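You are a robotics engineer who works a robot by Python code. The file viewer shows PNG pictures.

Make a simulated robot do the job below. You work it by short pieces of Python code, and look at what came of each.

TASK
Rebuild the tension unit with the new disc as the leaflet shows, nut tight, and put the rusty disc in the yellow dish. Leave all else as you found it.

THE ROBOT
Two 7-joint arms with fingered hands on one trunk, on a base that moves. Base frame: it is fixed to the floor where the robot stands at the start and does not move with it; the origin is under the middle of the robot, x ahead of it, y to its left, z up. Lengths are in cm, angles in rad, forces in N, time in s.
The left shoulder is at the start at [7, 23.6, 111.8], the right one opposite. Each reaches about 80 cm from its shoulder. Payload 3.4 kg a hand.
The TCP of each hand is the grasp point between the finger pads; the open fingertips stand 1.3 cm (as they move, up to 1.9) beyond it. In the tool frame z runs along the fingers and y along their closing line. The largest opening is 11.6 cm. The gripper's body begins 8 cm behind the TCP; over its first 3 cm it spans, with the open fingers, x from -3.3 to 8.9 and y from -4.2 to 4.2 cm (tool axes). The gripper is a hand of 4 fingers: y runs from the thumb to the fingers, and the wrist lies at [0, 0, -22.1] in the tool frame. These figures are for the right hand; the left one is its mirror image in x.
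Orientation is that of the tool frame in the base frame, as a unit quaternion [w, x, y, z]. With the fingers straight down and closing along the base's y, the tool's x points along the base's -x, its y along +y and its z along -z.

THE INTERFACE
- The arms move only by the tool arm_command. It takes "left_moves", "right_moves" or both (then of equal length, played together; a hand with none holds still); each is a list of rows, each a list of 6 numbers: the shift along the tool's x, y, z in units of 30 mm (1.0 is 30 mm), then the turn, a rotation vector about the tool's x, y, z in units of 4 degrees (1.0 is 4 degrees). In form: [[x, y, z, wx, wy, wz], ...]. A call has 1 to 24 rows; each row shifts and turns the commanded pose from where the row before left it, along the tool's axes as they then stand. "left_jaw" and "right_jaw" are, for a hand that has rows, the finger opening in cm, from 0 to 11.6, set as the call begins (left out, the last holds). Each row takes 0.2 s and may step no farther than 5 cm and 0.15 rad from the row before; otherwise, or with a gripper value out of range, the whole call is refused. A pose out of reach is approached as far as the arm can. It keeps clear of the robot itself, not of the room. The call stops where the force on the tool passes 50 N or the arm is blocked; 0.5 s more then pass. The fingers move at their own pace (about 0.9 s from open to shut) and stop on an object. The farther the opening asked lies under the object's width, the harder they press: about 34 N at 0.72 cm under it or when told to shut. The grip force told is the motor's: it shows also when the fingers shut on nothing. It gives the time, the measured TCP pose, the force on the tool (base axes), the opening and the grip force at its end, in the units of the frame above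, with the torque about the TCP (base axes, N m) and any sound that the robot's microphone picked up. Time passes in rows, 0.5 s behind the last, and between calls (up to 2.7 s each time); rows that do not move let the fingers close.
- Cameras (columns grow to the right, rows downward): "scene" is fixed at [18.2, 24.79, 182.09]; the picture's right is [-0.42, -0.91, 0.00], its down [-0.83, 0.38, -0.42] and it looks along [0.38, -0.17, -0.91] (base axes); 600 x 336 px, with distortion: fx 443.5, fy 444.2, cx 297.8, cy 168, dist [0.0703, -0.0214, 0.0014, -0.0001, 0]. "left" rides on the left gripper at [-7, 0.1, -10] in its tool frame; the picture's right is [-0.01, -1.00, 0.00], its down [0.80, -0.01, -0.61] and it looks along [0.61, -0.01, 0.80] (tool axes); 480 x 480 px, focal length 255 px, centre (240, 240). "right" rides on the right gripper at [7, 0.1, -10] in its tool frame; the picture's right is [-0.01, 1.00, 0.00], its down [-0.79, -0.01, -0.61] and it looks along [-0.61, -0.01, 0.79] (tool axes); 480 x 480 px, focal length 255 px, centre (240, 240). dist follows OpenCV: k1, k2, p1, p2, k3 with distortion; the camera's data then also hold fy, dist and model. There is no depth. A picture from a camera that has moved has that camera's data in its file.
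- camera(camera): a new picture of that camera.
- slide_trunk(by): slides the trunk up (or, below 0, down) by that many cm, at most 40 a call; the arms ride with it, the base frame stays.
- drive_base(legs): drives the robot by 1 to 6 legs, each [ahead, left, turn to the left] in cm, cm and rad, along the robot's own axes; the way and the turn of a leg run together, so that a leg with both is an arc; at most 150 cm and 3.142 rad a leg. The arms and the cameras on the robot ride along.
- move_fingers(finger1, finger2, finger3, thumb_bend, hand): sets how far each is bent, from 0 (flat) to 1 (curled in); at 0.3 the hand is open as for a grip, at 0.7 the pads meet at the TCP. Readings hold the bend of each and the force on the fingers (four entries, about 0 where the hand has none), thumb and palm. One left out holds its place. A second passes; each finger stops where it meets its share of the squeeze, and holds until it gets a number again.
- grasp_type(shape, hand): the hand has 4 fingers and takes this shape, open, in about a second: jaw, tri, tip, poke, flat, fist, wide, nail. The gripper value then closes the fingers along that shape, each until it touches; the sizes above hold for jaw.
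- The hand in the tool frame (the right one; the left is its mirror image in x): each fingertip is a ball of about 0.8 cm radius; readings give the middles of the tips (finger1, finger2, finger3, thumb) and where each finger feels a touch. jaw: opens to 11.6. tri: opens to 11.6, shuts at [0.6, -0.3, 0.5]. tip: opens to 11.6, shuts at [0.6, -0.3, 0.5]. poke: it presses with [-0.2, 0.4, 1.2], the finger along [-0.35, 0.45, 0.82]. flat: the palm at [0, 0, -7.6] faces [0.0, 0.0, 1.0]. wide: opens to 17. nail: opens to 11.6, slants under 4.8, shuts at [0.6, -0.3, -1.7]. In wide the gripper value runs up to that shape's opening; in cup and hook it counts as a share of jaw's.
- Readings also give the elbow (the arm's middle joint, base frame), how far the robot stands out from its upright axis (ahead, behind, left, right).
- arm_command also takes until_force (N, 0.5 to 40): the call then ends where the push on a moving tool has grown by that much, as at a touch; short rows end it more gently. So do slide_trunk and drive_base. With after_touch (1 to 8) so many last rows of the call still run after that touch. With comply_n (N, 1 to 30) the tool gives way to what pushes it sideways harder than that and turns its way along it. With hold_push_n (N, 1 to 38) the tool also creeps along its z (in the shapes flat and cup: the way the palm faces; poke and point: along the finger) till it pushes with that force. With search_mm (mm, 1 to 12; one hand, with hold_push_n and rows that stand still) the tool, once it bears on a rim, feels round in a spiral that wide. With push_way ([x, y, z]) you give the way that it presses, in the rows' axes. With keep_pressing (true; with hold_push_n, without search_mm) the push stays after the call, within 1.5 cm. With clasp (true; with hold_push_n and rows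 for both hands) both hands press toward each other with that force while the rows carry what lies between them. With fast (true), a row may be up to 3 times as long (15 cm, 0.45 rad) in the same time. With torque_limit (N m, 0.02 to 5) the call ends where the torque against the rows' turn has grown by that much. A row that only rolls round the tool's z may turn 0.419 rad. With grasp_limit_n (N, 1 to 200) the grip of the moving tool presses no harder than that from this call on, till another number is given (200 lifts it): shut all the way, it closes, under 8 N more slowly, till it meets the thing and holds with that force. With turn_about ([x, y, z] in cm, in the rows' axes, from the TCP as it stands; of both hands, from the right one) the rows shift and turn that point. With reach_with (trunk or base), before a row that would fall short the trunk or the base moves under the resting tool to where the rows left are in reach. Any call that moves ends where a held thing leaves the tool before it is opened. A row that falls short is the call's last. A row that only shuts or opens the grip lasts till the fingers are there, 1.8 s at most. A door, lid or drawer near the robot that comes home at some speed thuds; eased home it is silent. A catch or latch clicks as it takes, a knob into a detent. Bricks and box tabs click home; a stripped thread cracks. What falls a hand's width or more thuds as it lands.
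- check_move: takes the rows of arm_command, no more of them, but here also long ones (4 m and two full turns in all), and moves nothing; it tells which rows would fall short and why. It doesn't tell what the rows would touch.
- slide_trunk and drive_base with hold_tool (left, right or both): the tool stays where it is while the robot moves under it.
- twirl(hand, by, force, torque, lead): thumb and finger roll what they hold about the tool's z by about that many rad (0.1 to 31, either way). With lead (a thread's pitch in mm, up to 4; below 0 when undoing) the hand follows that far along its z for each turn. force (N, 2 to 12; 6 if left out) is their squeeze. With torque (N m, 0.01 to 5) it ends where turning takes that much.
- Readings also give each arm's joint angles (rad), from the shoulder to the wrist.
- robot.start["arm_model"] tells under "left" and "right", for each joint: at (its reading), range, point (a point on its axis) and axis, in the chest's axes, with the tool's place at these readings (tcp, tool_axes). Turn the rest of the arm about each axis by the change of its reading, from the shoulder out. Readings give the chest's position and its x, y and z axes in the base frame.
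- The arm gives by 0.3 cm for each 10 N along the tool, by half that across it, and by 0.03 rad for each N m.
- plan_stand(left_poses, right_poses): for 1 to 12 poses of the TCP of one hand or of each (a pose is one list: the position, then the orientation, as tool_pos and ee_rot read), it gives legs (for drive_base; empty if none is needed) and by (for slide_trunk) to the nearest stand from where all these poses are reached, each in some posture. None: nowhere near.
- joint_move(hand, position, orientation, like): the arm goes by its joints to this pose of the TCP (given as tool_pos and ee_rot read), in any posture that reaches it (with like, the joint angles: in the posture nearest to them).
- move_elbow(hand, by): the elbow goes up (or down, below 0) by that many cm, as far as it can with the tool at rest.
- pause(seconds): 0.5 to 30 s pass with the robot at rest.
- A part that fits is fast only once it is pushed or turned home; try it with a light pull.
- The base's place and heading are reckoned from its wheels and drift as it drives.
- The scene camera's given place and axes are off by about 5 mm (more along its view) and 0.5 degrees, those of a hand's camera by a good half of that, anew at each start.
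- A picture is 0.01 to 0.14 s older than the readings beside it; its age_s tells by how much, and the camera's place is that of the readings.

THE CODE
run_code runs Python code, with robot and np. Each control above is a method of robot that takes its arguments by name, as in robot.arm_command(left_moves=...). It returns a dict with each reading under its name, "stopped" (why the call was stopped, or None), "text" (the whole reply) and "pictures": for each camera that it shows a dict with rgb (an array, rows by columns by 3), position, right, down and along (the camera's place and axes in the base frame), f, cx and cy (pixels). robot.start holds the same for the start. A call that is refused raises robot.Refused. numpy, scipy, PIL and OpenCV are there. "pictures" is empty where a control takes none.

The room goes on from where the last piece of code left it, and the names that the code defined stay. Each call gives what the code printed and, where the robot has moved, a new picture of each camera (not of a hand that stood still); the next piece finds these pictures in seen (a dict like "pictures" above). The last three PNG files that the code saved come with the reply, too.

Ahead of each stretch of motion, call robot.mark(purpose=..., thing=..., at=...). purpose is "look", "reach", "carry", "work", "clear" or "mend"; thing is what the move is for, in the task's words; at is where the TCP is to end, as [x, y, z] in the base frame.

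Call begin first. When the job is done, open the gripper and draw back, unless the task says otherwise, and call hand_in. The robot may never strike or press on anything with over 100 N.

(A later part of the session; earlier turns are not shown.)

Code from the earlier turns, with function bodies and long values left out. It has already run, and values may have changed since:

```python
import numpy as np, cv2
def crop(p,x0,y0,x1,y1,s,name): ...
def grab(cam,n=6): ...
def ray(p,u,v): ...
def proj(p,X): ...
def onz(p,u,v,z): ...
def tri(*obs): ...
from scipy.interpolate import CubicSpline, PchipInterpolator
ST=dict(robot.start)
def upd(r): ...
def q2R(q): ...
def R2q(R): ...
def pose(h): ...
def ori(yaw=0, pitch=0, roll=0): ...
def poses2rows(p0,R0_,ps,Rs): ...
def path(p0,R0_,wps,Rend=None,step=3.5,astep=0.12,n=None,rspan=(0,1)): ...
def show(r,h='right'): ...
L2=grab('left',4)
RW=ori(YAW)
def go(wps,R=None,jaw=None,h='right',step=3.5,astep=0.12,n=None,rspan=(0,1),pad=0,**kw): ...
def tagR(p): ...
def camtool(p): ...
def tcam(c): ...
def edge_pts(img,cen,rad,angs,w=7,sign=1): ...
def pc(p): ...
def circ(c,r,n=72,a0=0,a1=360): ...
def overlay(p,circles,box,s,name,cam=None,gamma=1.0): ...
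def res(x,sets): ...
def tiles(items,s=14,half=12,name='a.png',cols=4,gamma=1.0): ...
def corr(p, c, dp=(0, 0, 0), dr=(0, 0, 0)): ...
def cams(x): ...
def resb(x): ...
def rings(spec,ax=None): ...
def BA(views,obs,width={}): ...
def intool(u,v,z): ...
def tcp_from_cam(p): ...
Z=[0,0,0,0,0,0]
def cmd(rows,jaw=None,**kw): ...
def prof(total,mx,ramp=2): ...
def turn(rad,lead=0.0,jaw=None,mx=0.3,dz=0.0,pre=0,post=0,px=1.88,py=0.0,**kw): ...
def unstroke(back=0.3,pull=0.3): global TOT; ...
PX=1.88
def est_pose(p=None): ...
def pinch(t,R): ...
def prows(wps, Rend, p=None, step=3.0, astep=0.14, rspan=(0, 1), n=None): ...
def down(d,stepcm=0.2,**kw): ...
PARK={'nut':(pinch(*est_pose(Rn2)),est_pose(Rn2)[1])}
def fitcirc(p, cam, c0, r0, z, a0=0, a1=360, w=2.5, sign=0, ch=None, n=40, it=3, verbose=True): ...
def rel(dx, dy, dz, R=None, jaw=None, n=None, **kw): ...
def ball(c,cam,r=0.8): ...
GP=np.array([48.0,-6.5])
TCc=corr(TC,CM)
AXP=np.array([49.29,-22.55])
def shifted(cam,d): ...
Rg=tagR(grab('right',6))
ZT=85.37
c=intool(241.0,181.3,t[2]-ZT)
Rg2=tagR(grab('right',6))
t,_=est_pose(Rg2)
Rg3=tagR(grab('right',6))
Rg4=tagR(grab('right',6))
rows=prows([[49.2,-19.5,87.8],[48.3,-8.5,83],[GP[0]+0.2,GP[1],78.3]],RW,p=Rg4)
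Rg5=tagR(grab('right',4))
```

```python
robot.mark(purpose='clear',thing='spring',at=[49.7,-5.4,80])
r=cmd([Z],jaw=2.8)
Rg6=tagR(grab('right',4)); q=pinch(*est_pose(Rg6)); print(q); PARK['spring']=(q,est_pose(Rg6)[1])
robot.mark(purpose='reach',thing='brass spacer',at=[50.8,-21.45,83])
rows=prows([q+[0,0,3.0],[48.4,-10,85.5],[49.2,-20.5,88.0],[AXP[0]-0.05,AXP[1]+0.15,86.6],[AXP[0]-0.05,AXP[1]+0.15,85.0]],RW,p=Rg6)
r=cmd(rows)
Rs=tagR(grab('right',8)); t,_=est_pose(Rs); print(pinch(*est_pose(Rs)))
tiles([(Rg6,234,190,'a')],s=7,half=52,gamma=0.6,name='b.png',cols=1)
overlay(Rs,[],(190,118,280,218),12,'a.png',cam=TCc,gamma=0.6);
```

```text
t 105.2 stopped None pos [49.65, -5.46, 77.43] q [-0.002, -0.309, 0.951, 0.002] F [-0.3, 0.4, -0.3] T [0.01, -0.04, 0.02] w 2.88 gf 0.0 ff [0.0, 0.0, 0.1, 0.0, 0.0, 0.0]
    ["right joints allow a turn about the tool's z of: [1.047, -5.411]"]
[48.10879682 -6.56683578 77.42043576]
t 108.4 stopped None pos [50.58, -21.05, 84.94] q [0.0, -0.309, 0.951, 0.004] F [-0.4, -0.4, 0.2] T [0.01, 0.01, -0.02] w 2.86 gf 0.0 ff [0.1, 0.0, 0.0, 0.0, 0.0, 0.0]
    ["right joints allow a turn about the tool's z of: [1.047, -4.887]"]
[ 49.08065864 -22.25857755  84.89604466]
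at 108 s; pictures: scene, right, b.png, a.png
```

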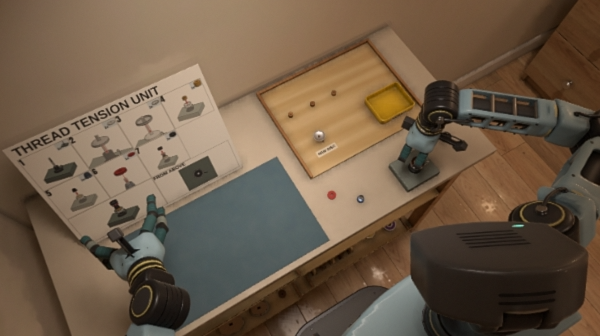

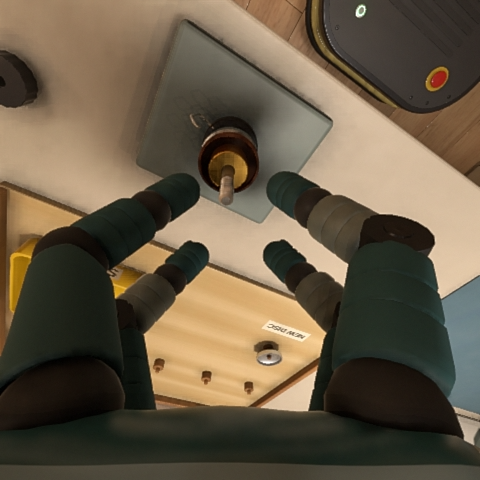

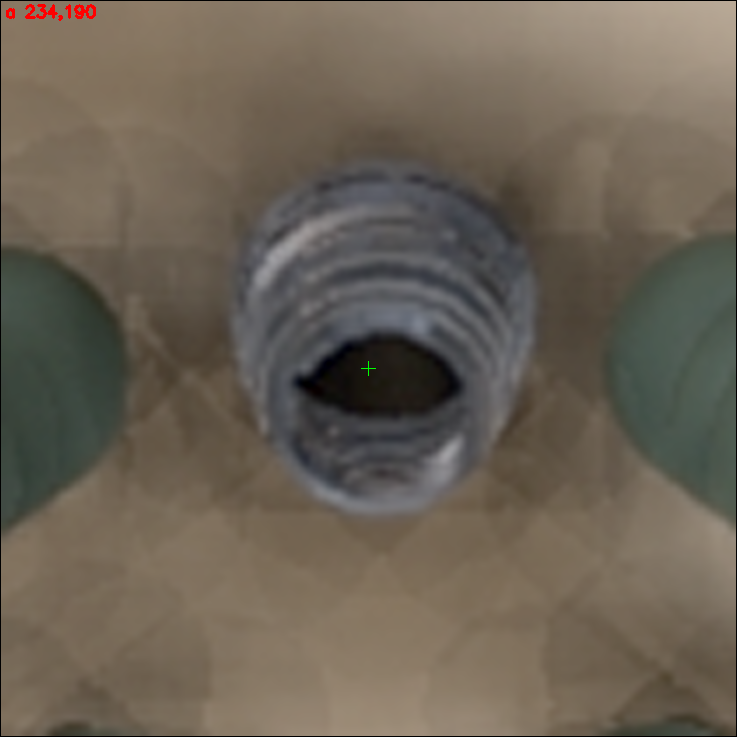

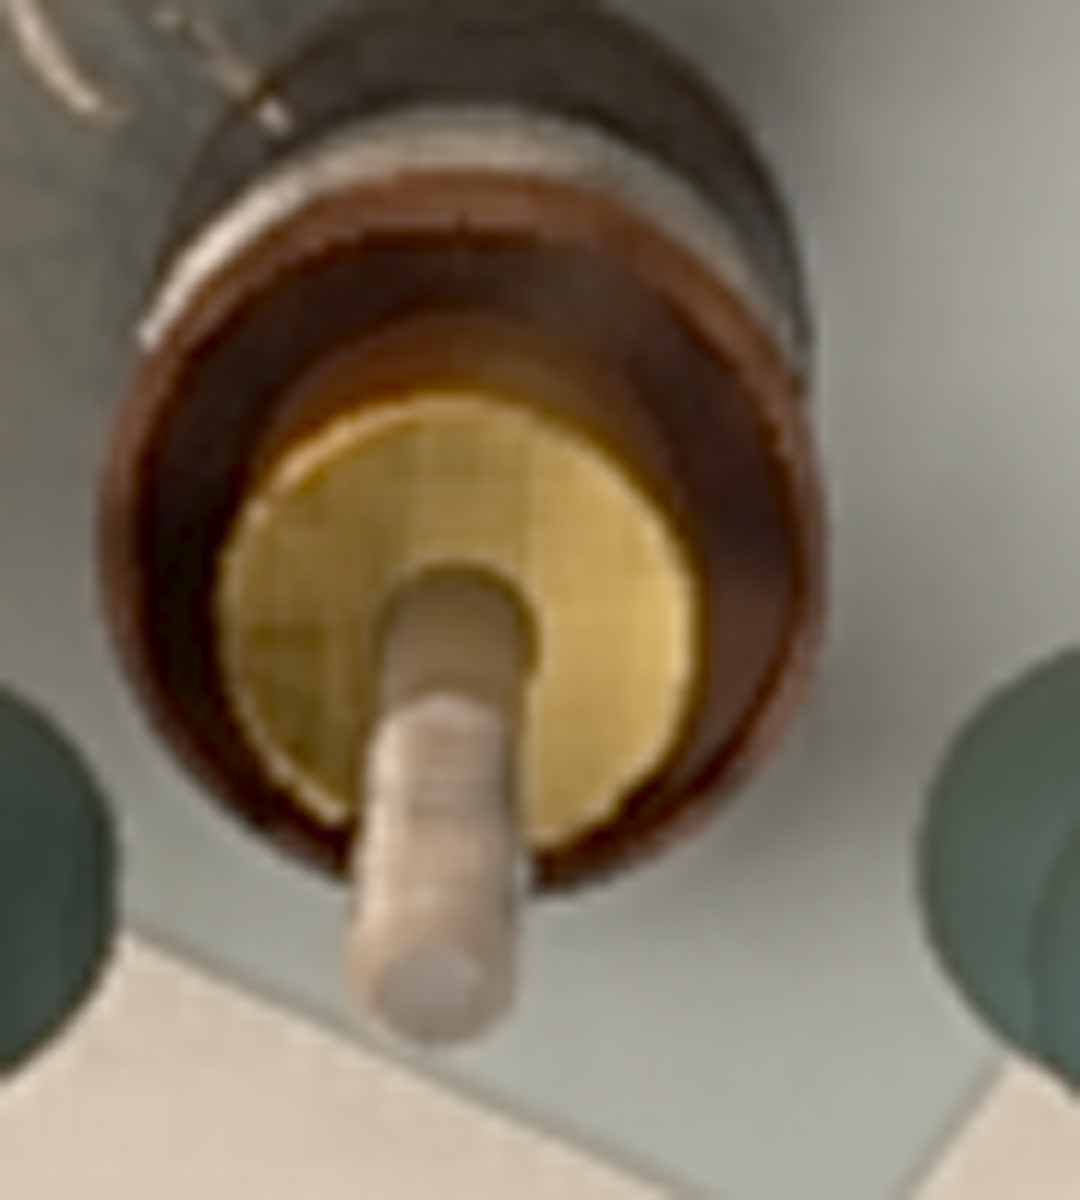

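```python
t,Rc=est_pose(Rs); print(t, Rc.inv().apply([0,0,-1]))
c=intool(190+433/12-.5,118+995/12-.5,t[2]-ZT); print('tip',c)
out=[]
for z in(82.3,82.45,82.6):
    cc,rr=fitcirc(Rs,TCc,intool(190+458/12-.5,118+630/12-.5,t[2]-z),1.0,t[2]-z,-145,145,ch=[-1,-1,0.5])
for z in(81.6,81.8,82.0):
    cc,rr=fitcirc(Rs,TCc,intool(190+463/12-.5,118+545/12-.5,t[2]-z),1.56,t[2]-z,[85,195],[165,275],ch=[1,1,1],w=2)
    cc,rr=fitcirc(Rs,TCc,intool(190+463/12-.5,118+545/12-.5,t[2]-z),1.42,t[2]-z,-110,110,ch=[1,0.3,0],w=1.5)
overlay(Rs,[circ([c[0]+0.02,c[1],t[2]-z],r_,50) for z,r_ in[(82.45,1.0),(81.2,1.0),(81.85,1.55),(81.3,1.55),(80.4,1.55)]],(190,118,280,218),12,'a.png',cam=TCc,gamma=0.6);
crop(L2,340,20,480,120,10,'b.png')
```

```text
[ 50.60156593 -21.15348577  84.89967304] [ 0.00192999 -0.00632676  0.99997812]
tip [ 1.86576572 -0.2735444  -0.47032696]
circle z 2.5996730448234047 c [ 1.842 -0.326] r 0.975 rms 0.01
circle z 2.449673044823399 c [ 1.903 -0.318] r 0.962 rms 0.009
circle z 2.2996730448234075 c [ 1.964 -0.309] r 0.95 rms 0.009
circle z 3.2996730448234075 c [ 1.835 -0.321] r 1.564 rms 0.006
circle z 3.2996730448234075 c [ 1.828 -0.3  ] r 1.465 rms 0.01
circle z 3.0996730448234047 c [ 1.913 -0.31 ] r 1.539 rms 0.006
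circle z 3.0996730448234047 c [ 2.092 -0.248] r 1.471 rms 0.017
circle z 2.899673044823402 c [ 1.989 -0.3  ] r 1.515 rms 0.006
circle z 2.899673044823402 c [ 2.139 -0.254] r 1.471 rms 0.008
at 108 s; pictures: a.png, b.png
```

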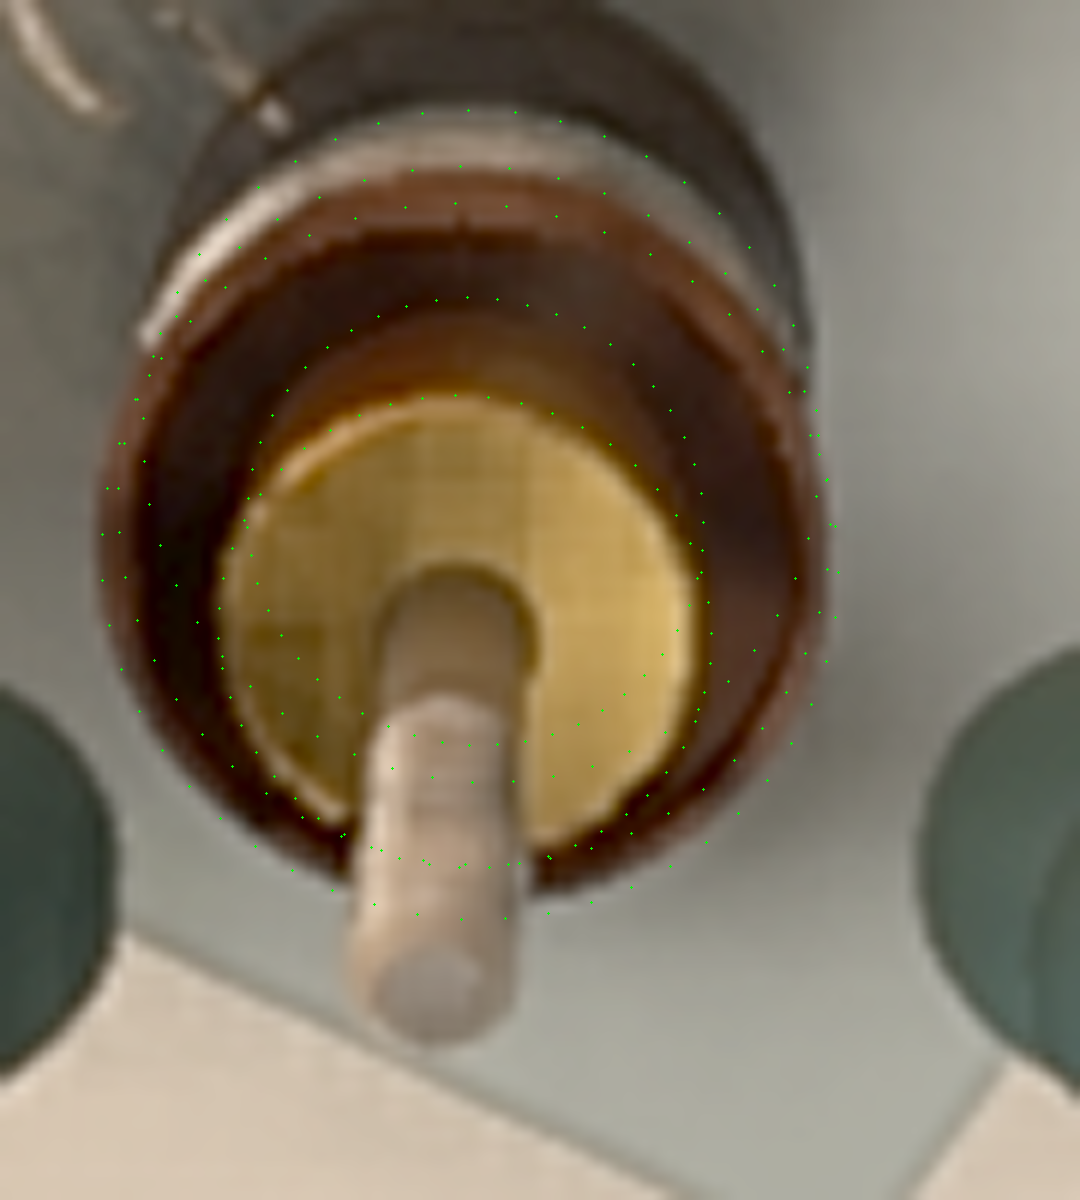

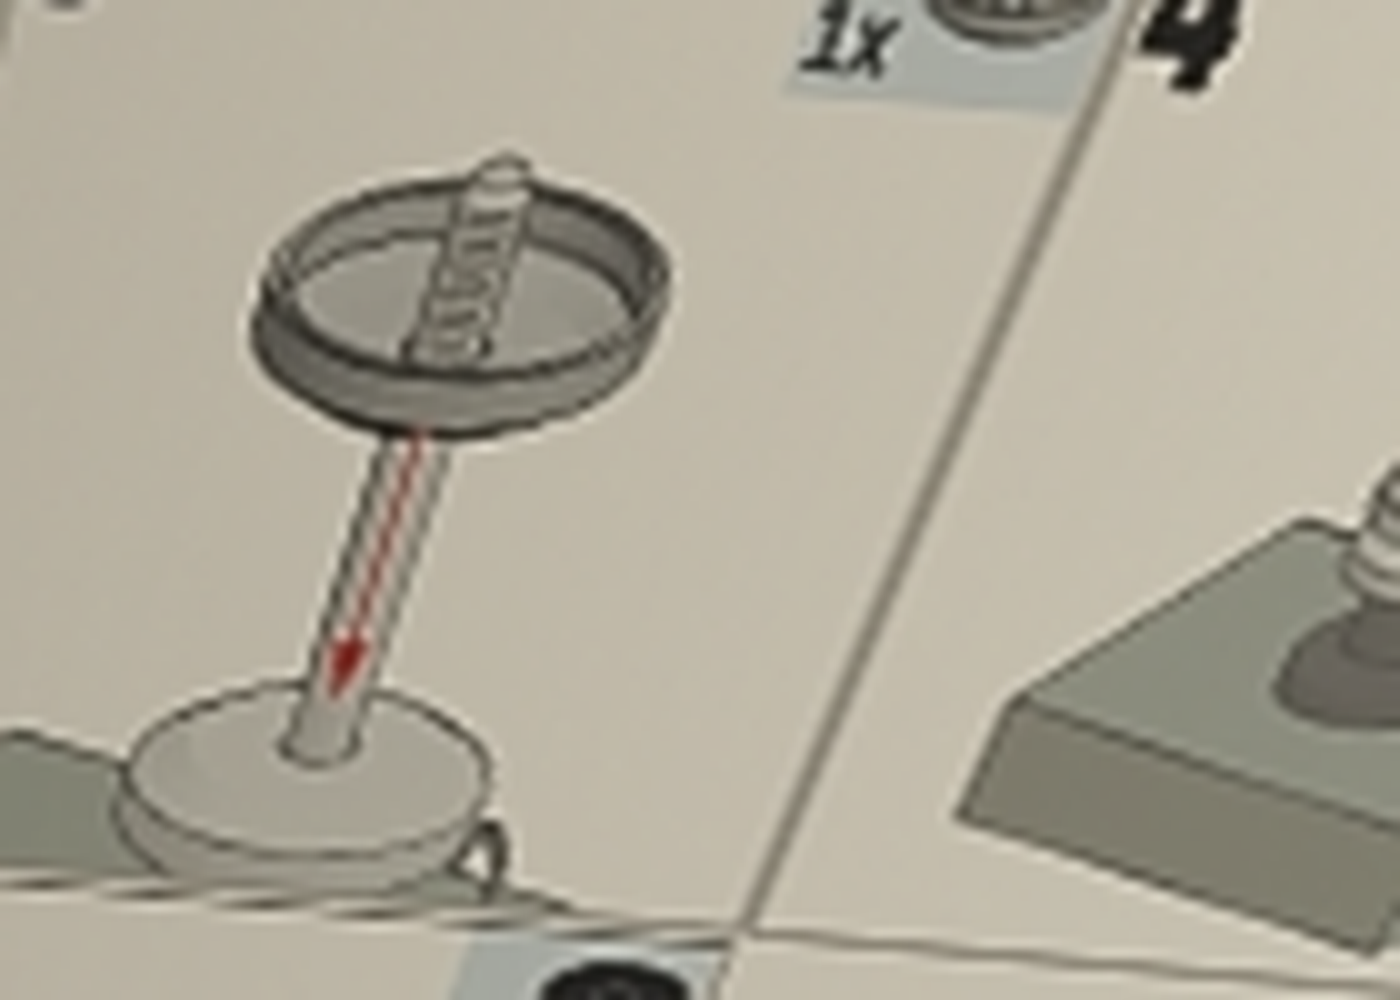

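```python
r=rel(0.0,-0.30,t[2]-83.45,R=RW,jaw=2.45)
Rs2=tagR(grab('right',6)); t,_=est_pose(Rs2); print(pinch(*est_pose(Rs2)))
cc,rr=fitcirc(Rs2,TCc,[PX,0],0.98,t[2]-82.4,-145,145,ch=[-1,-1,0.5],w=4)
overlay(Rs2,[circ(cc,rr,50)],(180,130,290,240),9,'a.png',cam=TCc,gamma=0.6);
```

```text
t 109.3 stopped None pos [50.72, -21.26, 83.45] q [0.001, -0.309, 0.951, 0.001] F [0.3, 0.5, -0.9] T [-0.02, 0.0, -0.03] w 2.31 gf 0.1 ff [0.0, 0.1, 0.0, 0.0, 0.0, 0.0]
    ["right joints allow a turn about the tool's z of: [1.047, -4.887]"]
[ 49.25786508 -22.47714734  83.47196388]
circle z 1.0777217562207682 c [1.973 0.042] r 0.967 rms 0.009
at 109 s; pictures: scene, right, a.png
```

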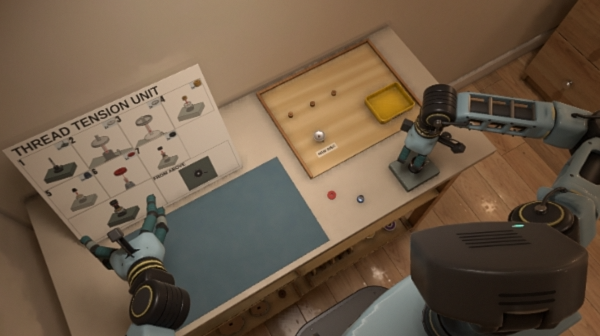

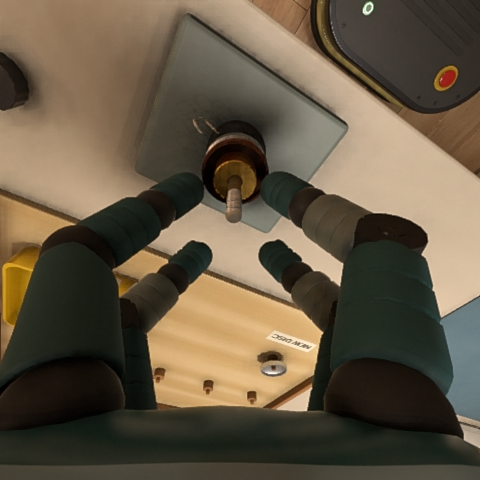

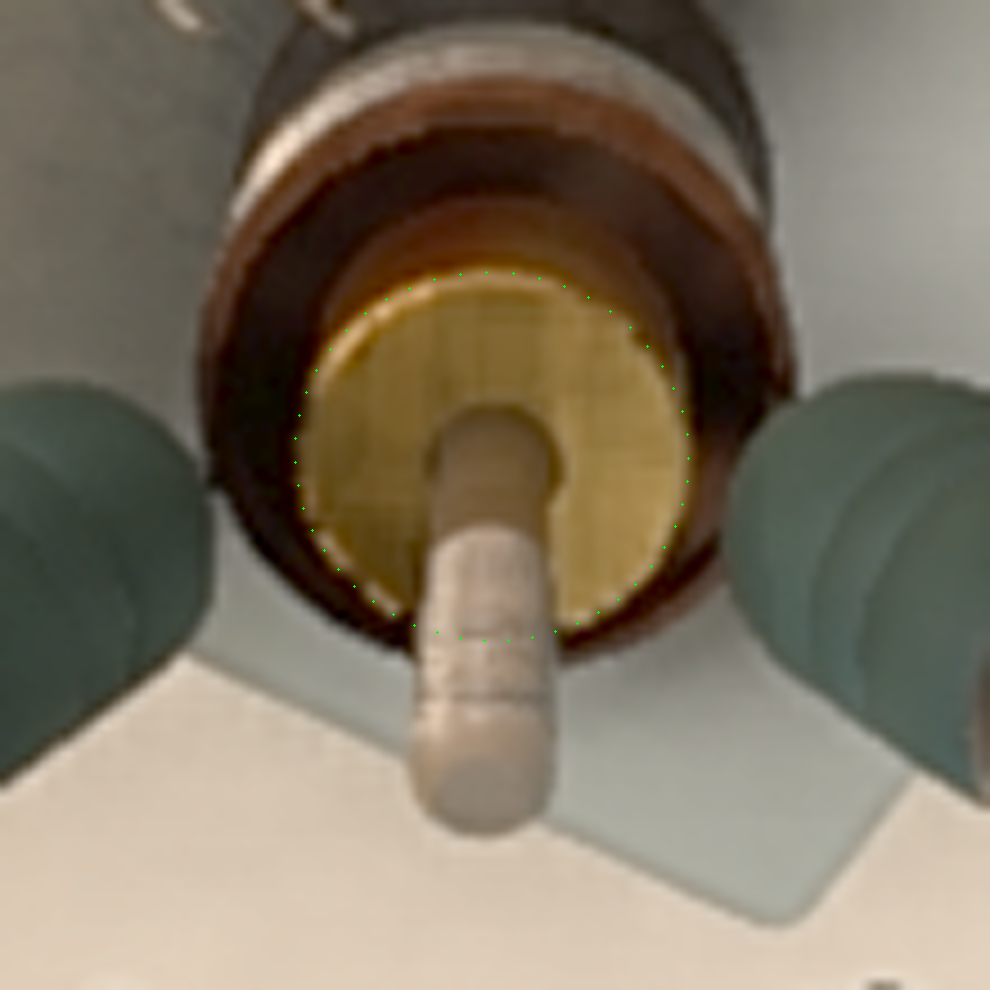

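```python
r=cmd([[0.02,0.02,0.06,0,0,0]]+[[0,0,0.04,0,0,0]]*7,until_force=1.8); print(ST['right_fingertips'],ST.get('right_touch'))
Rs3=tagR(grab('right',4)); print(pinch(*est_pose(Rs3)))
r=cmd([Z],jaw=1.0,grasp_limit_n=7); print(ST['right_fingertips'],ST.get('right_touch'))
Rs4=tagR(grab('right',4)); print(pinch(*est_pose(Rs4)))
tiles([(Rs3,234,185,'a'),(Rs4,234,185,'b')],s=7,half=52,gamma=0.6,name='a.png',cols=2)
```

```text
t 111.4 stopped None pos [50.99, -21.51, 82.6] q [-0.001, -0.309, 0.951, -0.004] F [-0.8, -0.3, 0.0] T [0.0, 0.0, -0.01] w 2.39 gf 0.0 ff [0.2, 0.1, 0.0, 0.0, 0.1, 0.1]
    ["right joints allow a turn about the tool's z of: [1.047, -4.887]"]
[[1.96, 1.88, 0.38], [-1.89, 2.02, 0.46], [-1.92, -2.03, 0.43], [1.88, -1.93, 0.57]] [[1.84, 0.97, 0.56], None, None, [1.89, -0.72, 0.54]]
[ 49.41520204 -22.60391881  82.60604198]
t 112.3 stopped None pos [50.85, -21.43, 82.7] q [-0.001, -0.309, 0.951, -0.004] F [-0.4, 0.4, 5.4] T [0.01, 0.13, -0.03] w 1.52 gf 7.7 ff [6.0, 0.1, 0.0, 0.0, 4.7, 0.0]
    ["right joints allow a turn about the tool's z of: [1.047, -4.887]"]
[[1.91, 1.44, 0.38], [-1.92, 0.7, 0.15], [-1.9, -0.52, 0.08], [1.87, -1.39, 0.35]] [[1.74, 1.64, 1.27], None, None, [1.91, -1.35, 1.22]]
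[ 49.34626287 -22.5719664   82.75853245]
at 112 s; pictures: scene, right, a.png
```

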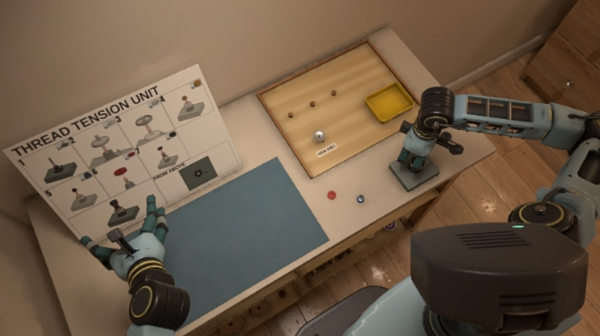

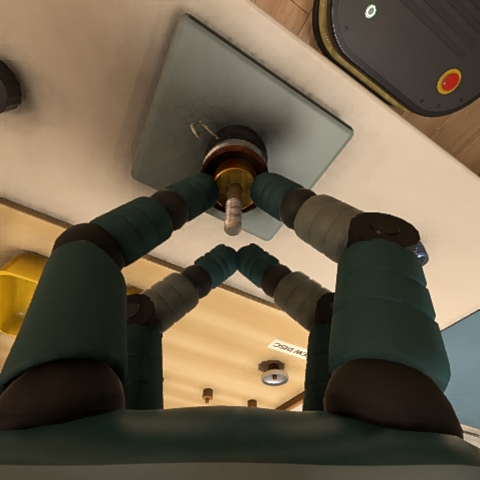

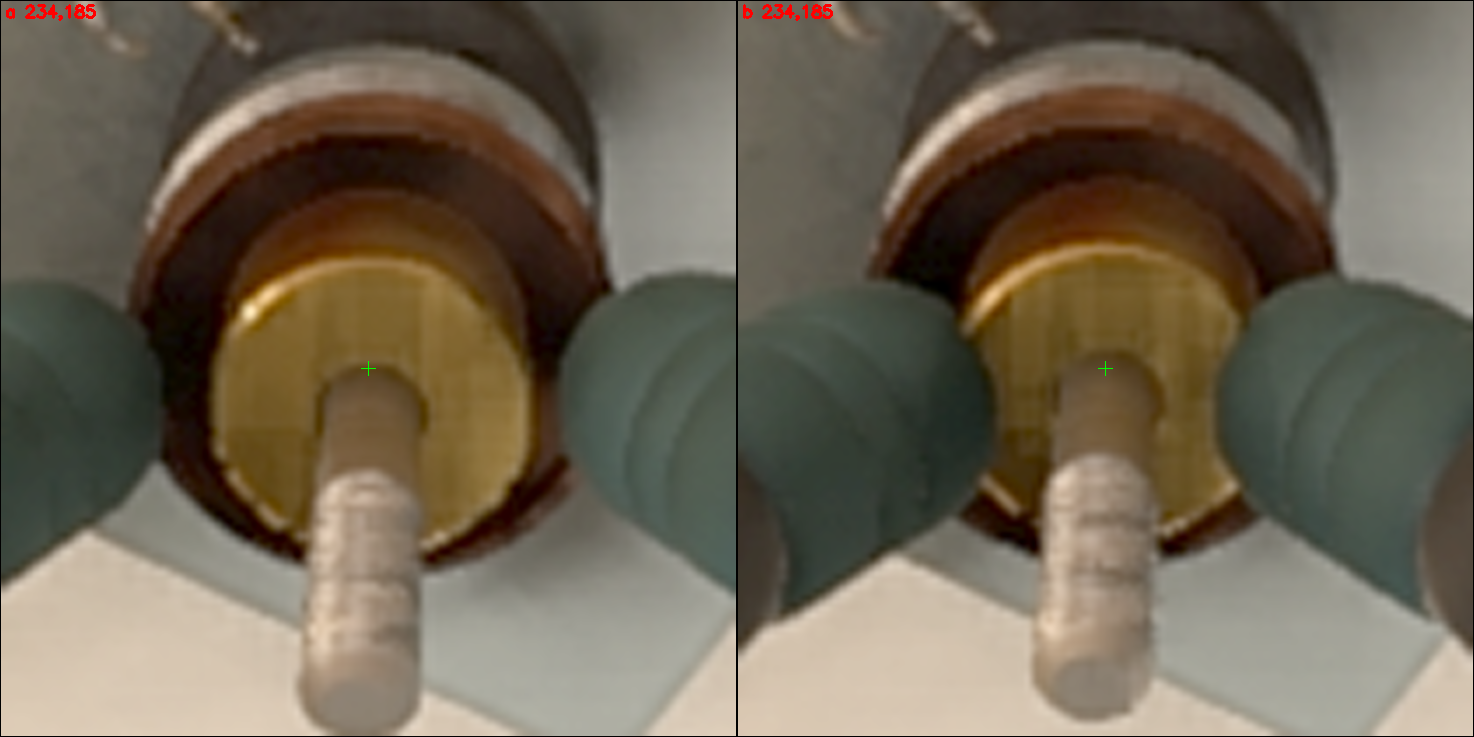

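```python
robot.mark(purpose='carry',thing='brass spacer',at=[54,-10.4,77.6])
r=cmd([[0,0,-0.07,0,0,0],[0,0,-0.09,0,0,0],[0,0,-0.09,0,0,0]]); print(ST['right_fingertips'],r.get('right_touch'))
Rs5=tagR(grab('right',4)); print(pinch(*est_pose(Rs5)))
tiles([(Rs4,234,185,'a'),(Rs5,234,185,'b')],s=7,half=52,gamma=0.6,name='a.png',cols=2)
```

```text
t 113.5 stopped None pos [50.82, -21.35, 83.25] q [-0.001, -0.309, 0.951, -0.004] F [0.4, 0.5, -0.5] T [-0.04, -0.02, -0.03] w 1.13 gf 7.0 ff [3.3, 0.0, 0.0, 0.0, 3.1, 0.0]
    ["right joints allow a turn about the tool's z of: [1.047, -4.887]"]
[[1.91, 1.07, 0.1], [-1.92, 0.7, 0.15], [-1.95, -0.63, 0.22], [1.88, -1.03, 0.32]] [[1.84, 1.02, 1.13], None, None, [1.92, -1.02, 1.07]]
[ 49.34714082 -22.49652781  83.29970859]
at 114 s; pictures: scene, right, a.png
```

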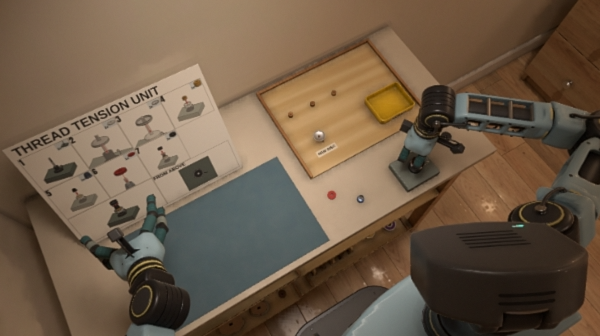

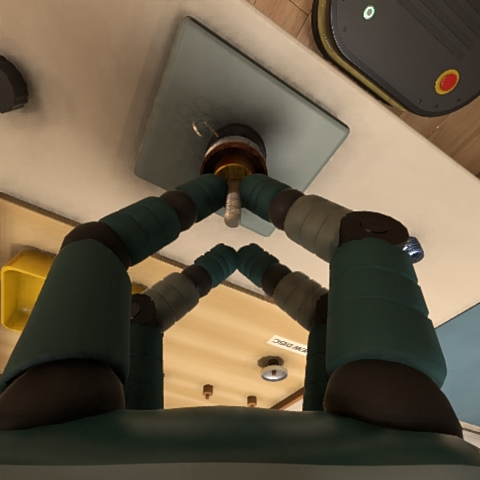

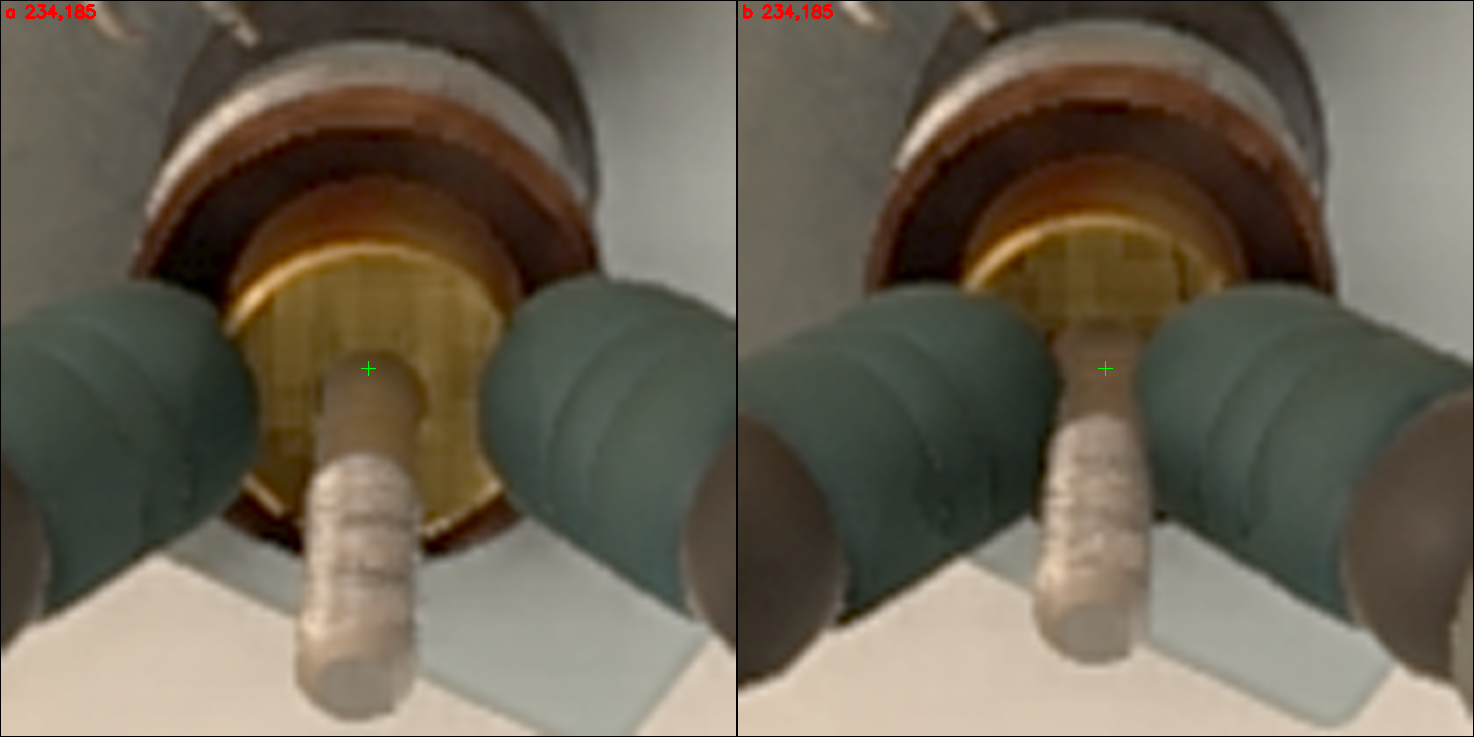

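```python
def vprof(p,u0,u1,v0,v1):
    return p['rgb'][v0:v1,u0:u1].astype(float).mean(1)
import matplotlib; matplotlib.use('Agg'); import matplotlib.pyplot as plt
fig,ax=plt.subplots(4,1,figsize=(14,12))
for a_,(n,p) in zip(ax,(('Rs2',Rs2),('Rs3',Rs3),('Rs4',Rs4),('Rs5',Rs5))):
    pr=vprof(p,232,238,115,245)
    for i,c_ in enumerate('rgb'): a_.plot(np.arange(115,245),pr[:,i],c_,marker='.')
    a_.set_title(n); a_.set_xticks(range(115,245,5)); a_.grid()
plt.tight_layout(); plt.savefig('a.png')
tiles([(Rs5,200,255,'far'),(Rs5,262,255,'far'),(Rs3,200,255,'far'),(Rs3,268,255,'far')],s=12,half=28,gamma=0.7,name='b.png',cols=2)
```

```text
Traceback (most recent call last):
  File "code52", line 4, in <module>
    import matplotlib; matplotlib.use('Agg'); import matplotlib.pyplot as plt
    ^^^^^^^^^^^^^^^^^
ModuleNotFoundError: No module named 'matplotlib'
at 114 s; pictures: none, as the robot has not moved
```

```python
from scipy.signal import find_peaks
def vedges(p,u0,u1,v0,v1,th=6):
    pr=p['rgb'][v0-3:v1+3,u0:u1].astype(float).mean(1); cs=CubicSpline(np.arange(v0-3,v1+3),pr)
    v=np.arange(v0,v1,0.05); g=cs(v,1); m=np.linalg.norm(g,axis=1); pk,_=find_peaks(m,height=th,distance=30)
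    return [(round(float(v[i]),2),int(g[i].sum())) for i in pk]
for n,p in(('Rs2',Rs2),('Rs3',Rs3),('Rs4',Rs4),('Rs5',Rs5)): print(n,vedges(p,233,238,115,185,7))
tiles([(Rs5,215,255,'far'),(Rs5,255,255,'far'),(Rs3,200,255,'far'),(Rs3,268,255,'far')],s=12,half=28,gamma=0.7,name='b.png',cols=2)
```

```text
Rs2 [(115.45, -14), (119.55, -70), (132.3, 78), (134.5, 64), (137.7, -105), (140.6, -37), (143.5, -47), (151.4, 26), (156.3, 13), (159.5, 130), (161.5, -92), (163.3, 19), (165.55, 22), (172.5, 11), (174.4, -63), (175.95, 15), (180.5, 12)]
Rs3 [(125.5, -67), (139.15, 76), (141.55, 62), (145.5, -123), (147.0, 13), (148.55, -33), (151.55, -69), (159.4, 35), (165.15, 14), (169.3, 111), (171.8, 9), (184.5, -65)]
Rs4 [(124.45, -47), (136.45, -26), (138.4, 132), (144.55, -112), (147.6, -23), (150.55, -74), (157.5, 19), (162.6, 11), (164.3, 11), (167.3, 142), (171.35, 12), (173.55, 15), (182.4, -38), (183.9, 11)]
Rs5 [(122.55, -59), (135.45, 111), (138.3, 13), (141.5, -96), (143.35, 27), (146.55, -91), (154.45, 21), (159.45, 15), (163.3, 127), (177.7, -21), (180.0, 13), (182.2, 18), (184.7, 14)]
at 114 s; pictures: b.png
```

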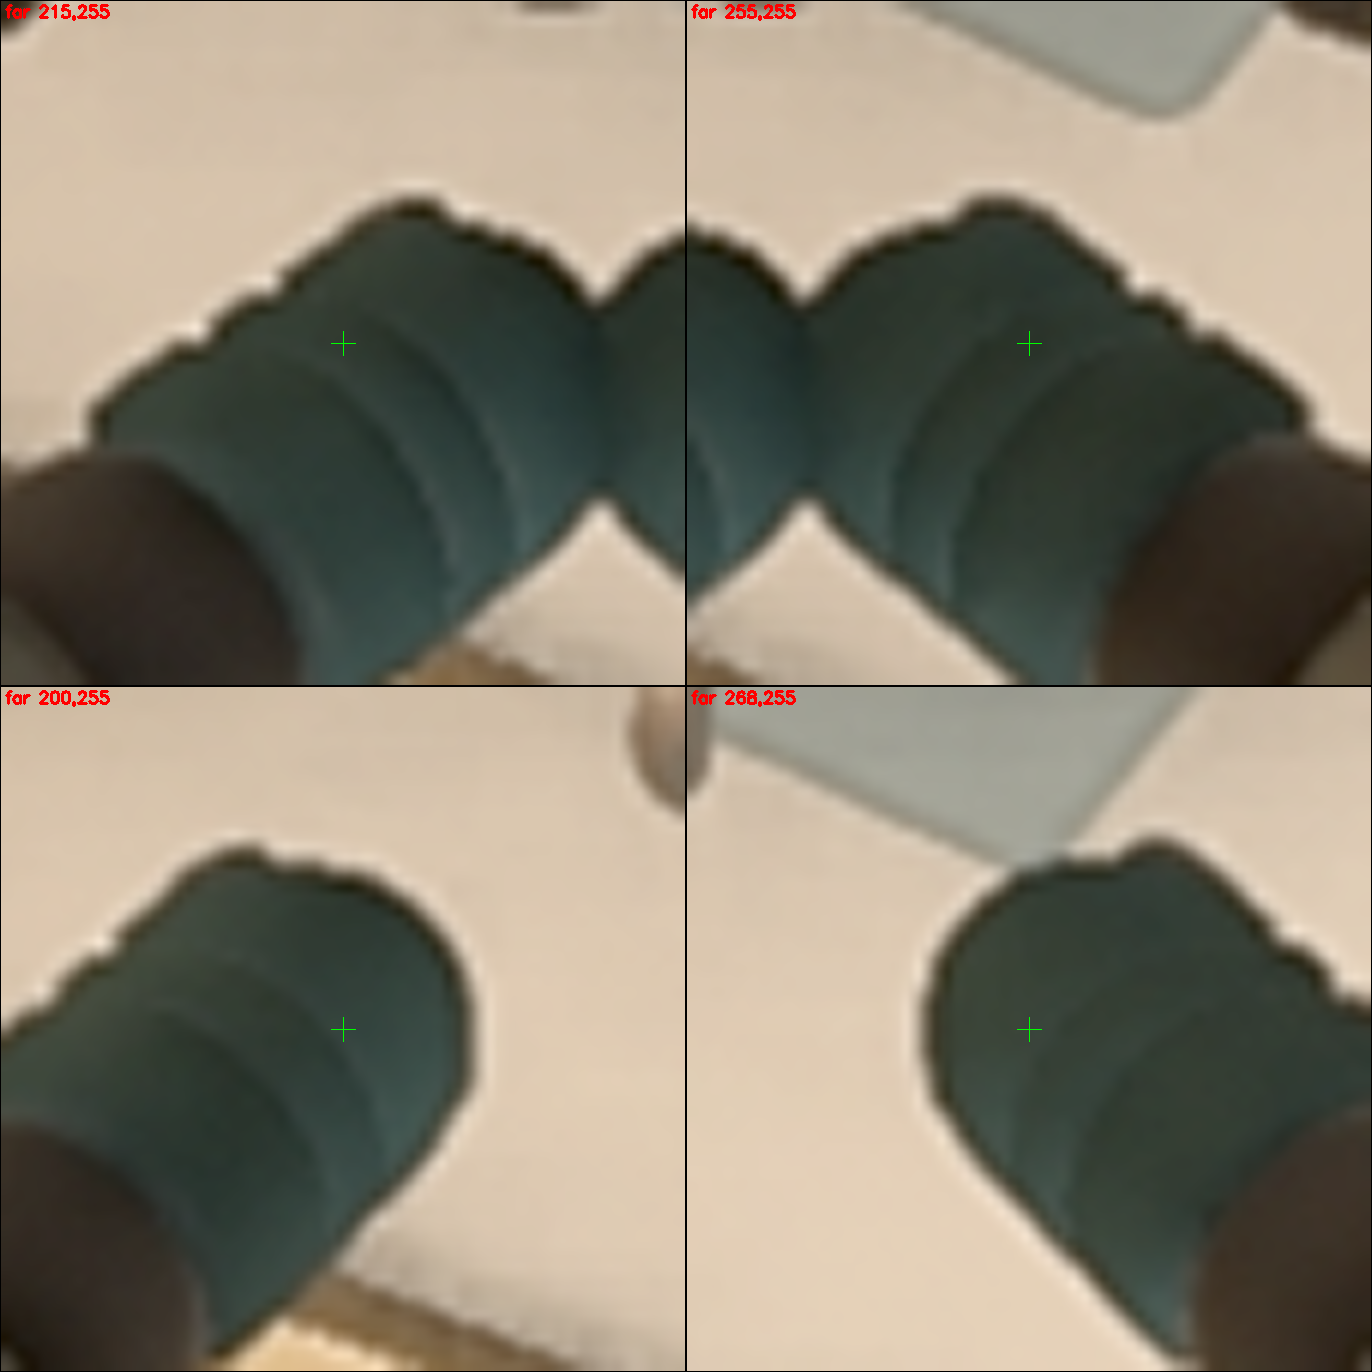

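```python
robot.mark(purpose='mend',thing='brass spacer',at=[50.8,-21.45,81.5])
r=upd(robot.grasp_type(shape='nail',hand='right')); print(r['right_fingertips'],r['right_grip_width'])
r=cmd([Z],jaw=3.0); print(r['right_fingertips'],r['right_bend'])
Rs6=tagR(grab('right',4)); print(pinch(*est_pose(Rs6)))
overlay(Rs6,[],(150,110,320,300),6,'a.png',cam=TCc,gamma=0.6);
```

```text
[[1.93, 6.23, 0.56], [-1.84, 6.26, 0.6], [-1.87, -6.17, 0.59], [1.8, -6.25, 0.65]] 11.38
t 116.4 stopped None pos [50.82, -21.36, 83.25] q [0.0, -0.309, 0.951, -0.004] F [-0.6, 0.5, -0.8] T [0.01, -0.01, 0.02] w 3.06 gf 0.0 ff [0.0, 0.0, 0.1, 0.1, 0.0, 0.0]
    ["right joints allow a turn about the tool's z of: [1.047, -4.887]"]
[[1.85, 2.26, -1.68], [-1.89, 2.28, -1.83], [-1.92, -2.29, -1.86], [1.88, -2.25, -1.87]] [0.64, 0.64, 0.63, 0.48]
[ 49.3466488  -22.50796419  83.29582073]
at 116 s; pictures: scene, right, a.png
```

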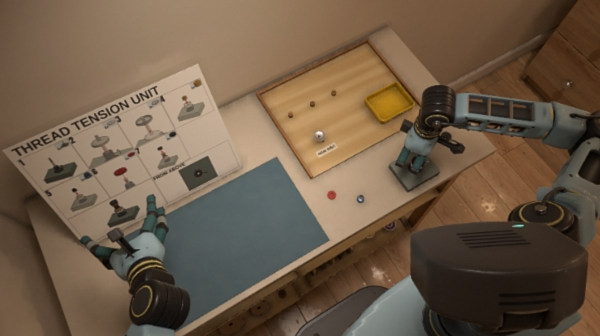

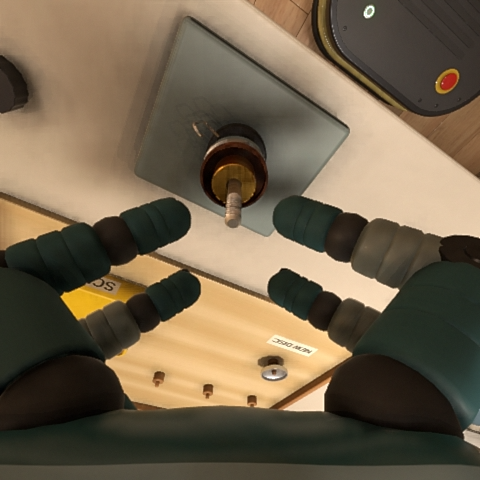

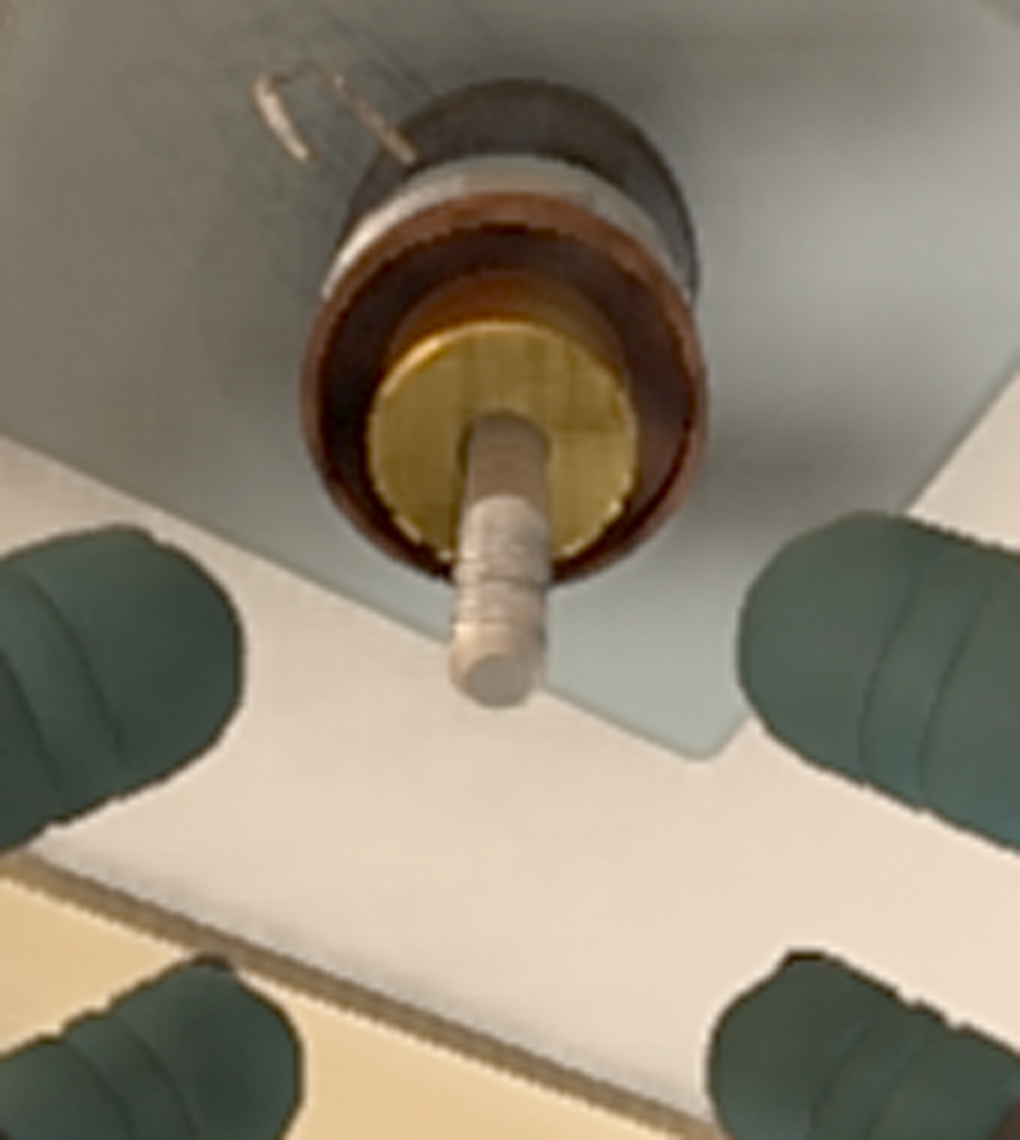

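```python
t,_=est_pose(Rs6)
cc,rr=fitcirc(Rs6,TCc,[PX,0],0.98,t[2]-82.35,-145,145,ch=[-1,-1,0.5],w=4)
r=rel(cc[0]-PX-0.03,cc[1]+0.02,t[2]-81.35,jaw=2.05); print(r['right_fingertips'])
Rs7=tagR(grab('right',6)); t,_=est_pose(Rs7); print(pinch(*est_pose(Rs7)))
cc,rr=fitcirc(Rs7,TCc,[PX,0],0.98,t[2]-82.35,-60,60,ch=[-1,-1,0.5],w=4)
yy=np.abs(np.array(ST['right_fingertips'])[:,1]).mean(); zz=np.array(ST['right_fingertips'])[:,2].mean()
overlay(Rs7,[circ([PX,0,t[2]-82.35],0.98,50)]+[ball([sx*1.9,sy*yy,zz],TCc) for sx in(1,-1) for sy in(1,-1)],(160,140,310,315),7,'a.png',cam=TCc,gamma=0.6);
```

```text
circle z 0.9390509339532969 c [ 1.864e+00 -1.000e-03] r 0.985 rms 0.008
t 117.5 stopped None pos [50.77, -21.24, 81.41] q [-0.002, -0.31, 0.951, -0.002] F [0.2, -0.7, 0.1] T [-0.04, 0.0, 0.01] w 2.03 gf 0.1 ff [0.0, 0.0, 0.0, 0.0, 0.1, 0.0]
    ["right joints allow a turn about the tool's z of: [1.047, -4.887]"]
[[1.9, 1.78, -1.79], [-1.93, 1.75, -1.65], [-1.89, -1.82, -1.7], [1.93, -1.89, -1.72]]
[ 49.31780481 -22.43856449  81.41573409]
circle z -0.9443554389090991 c [ 1.918 -0.107] r 0.978 rms 0.004
at 117 s; pictures: scene, right, a.png
```

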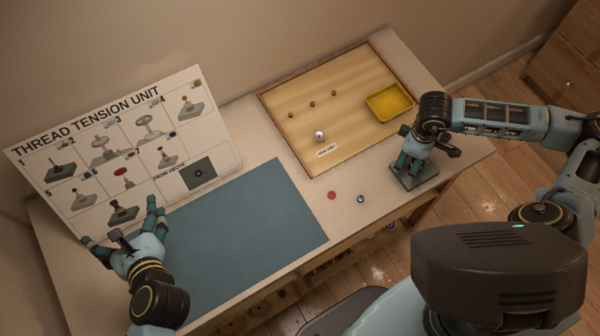

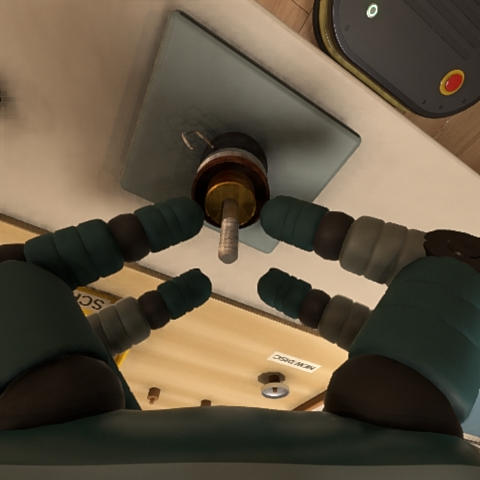

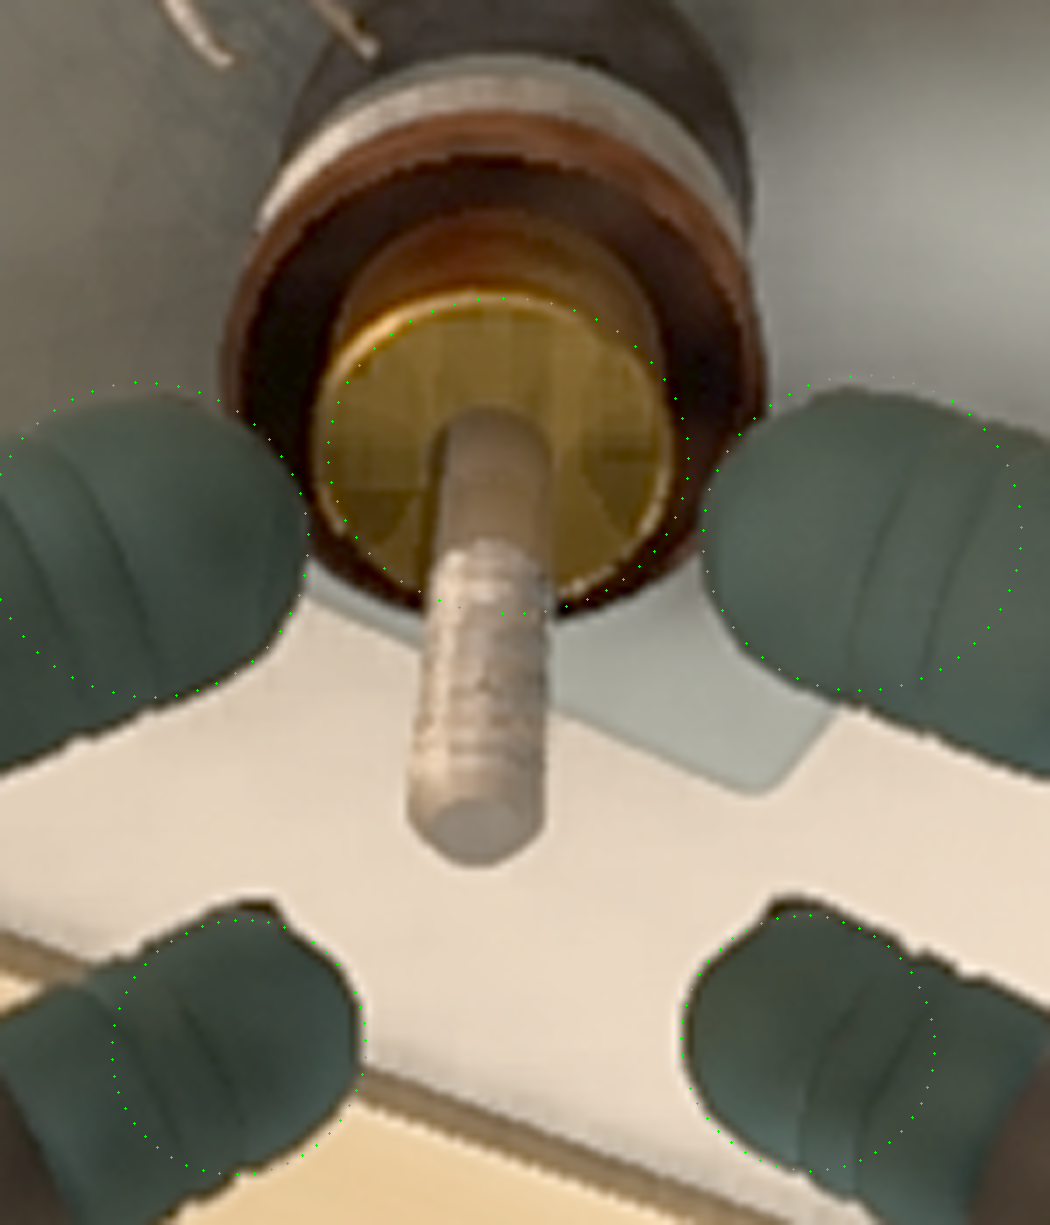

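```python
r=cmd([[0.0,-0.03,0.06,0,0,0]]+[[0,0,0.045,0,0,0]]*9,until_force=2.5); print(r['right_fingertips'],r.get('right_touch'))
Rs8=tagR(grab('right',4)); print(pinch(*est_pose(Rs8)))
tiles([(Rs7,232,210,'a'),(Rs8,232,210,'b')],s=7,half=52,gamma=0.6,name='a.png',cols=2)
```

```text
t 119.5 stopped stopped in row 8 (right hand): the force on the tool changed by as much as was asked; the commanded pose now lies on the row's line, as far along as the tool got pos [51.01, -21.46, 80.64] q [-0.002, -0.309, 0.951, -0.003] F [-0.2, 0.2, 1.1] T [0.0, -0.01, 0.01] w 2.08 gf 0.1 ff [1.3, 0.0, 0.0, 0.1, 0.0, 0.0]
    ["right joints allow a turn about the tool's z of: [1.047, -4.887]", "stopped in row 8 (right hand): the force on the tool changed by as much as was asked; the commanded pose now lies on the row's line, as far along as the tool got"]
[[1.9, 1.78, -1.79], [-1.93, 1.75, -1.65], [-1.89, -1.82, -1.7], [1.92, -1.8, -1.75]] [[1.76, 1.58, -0.97], None, None, None]
[ 49.5305203  -22.57125118  80.67813507]
at 120 s; pictures: scene, right, a.png
```

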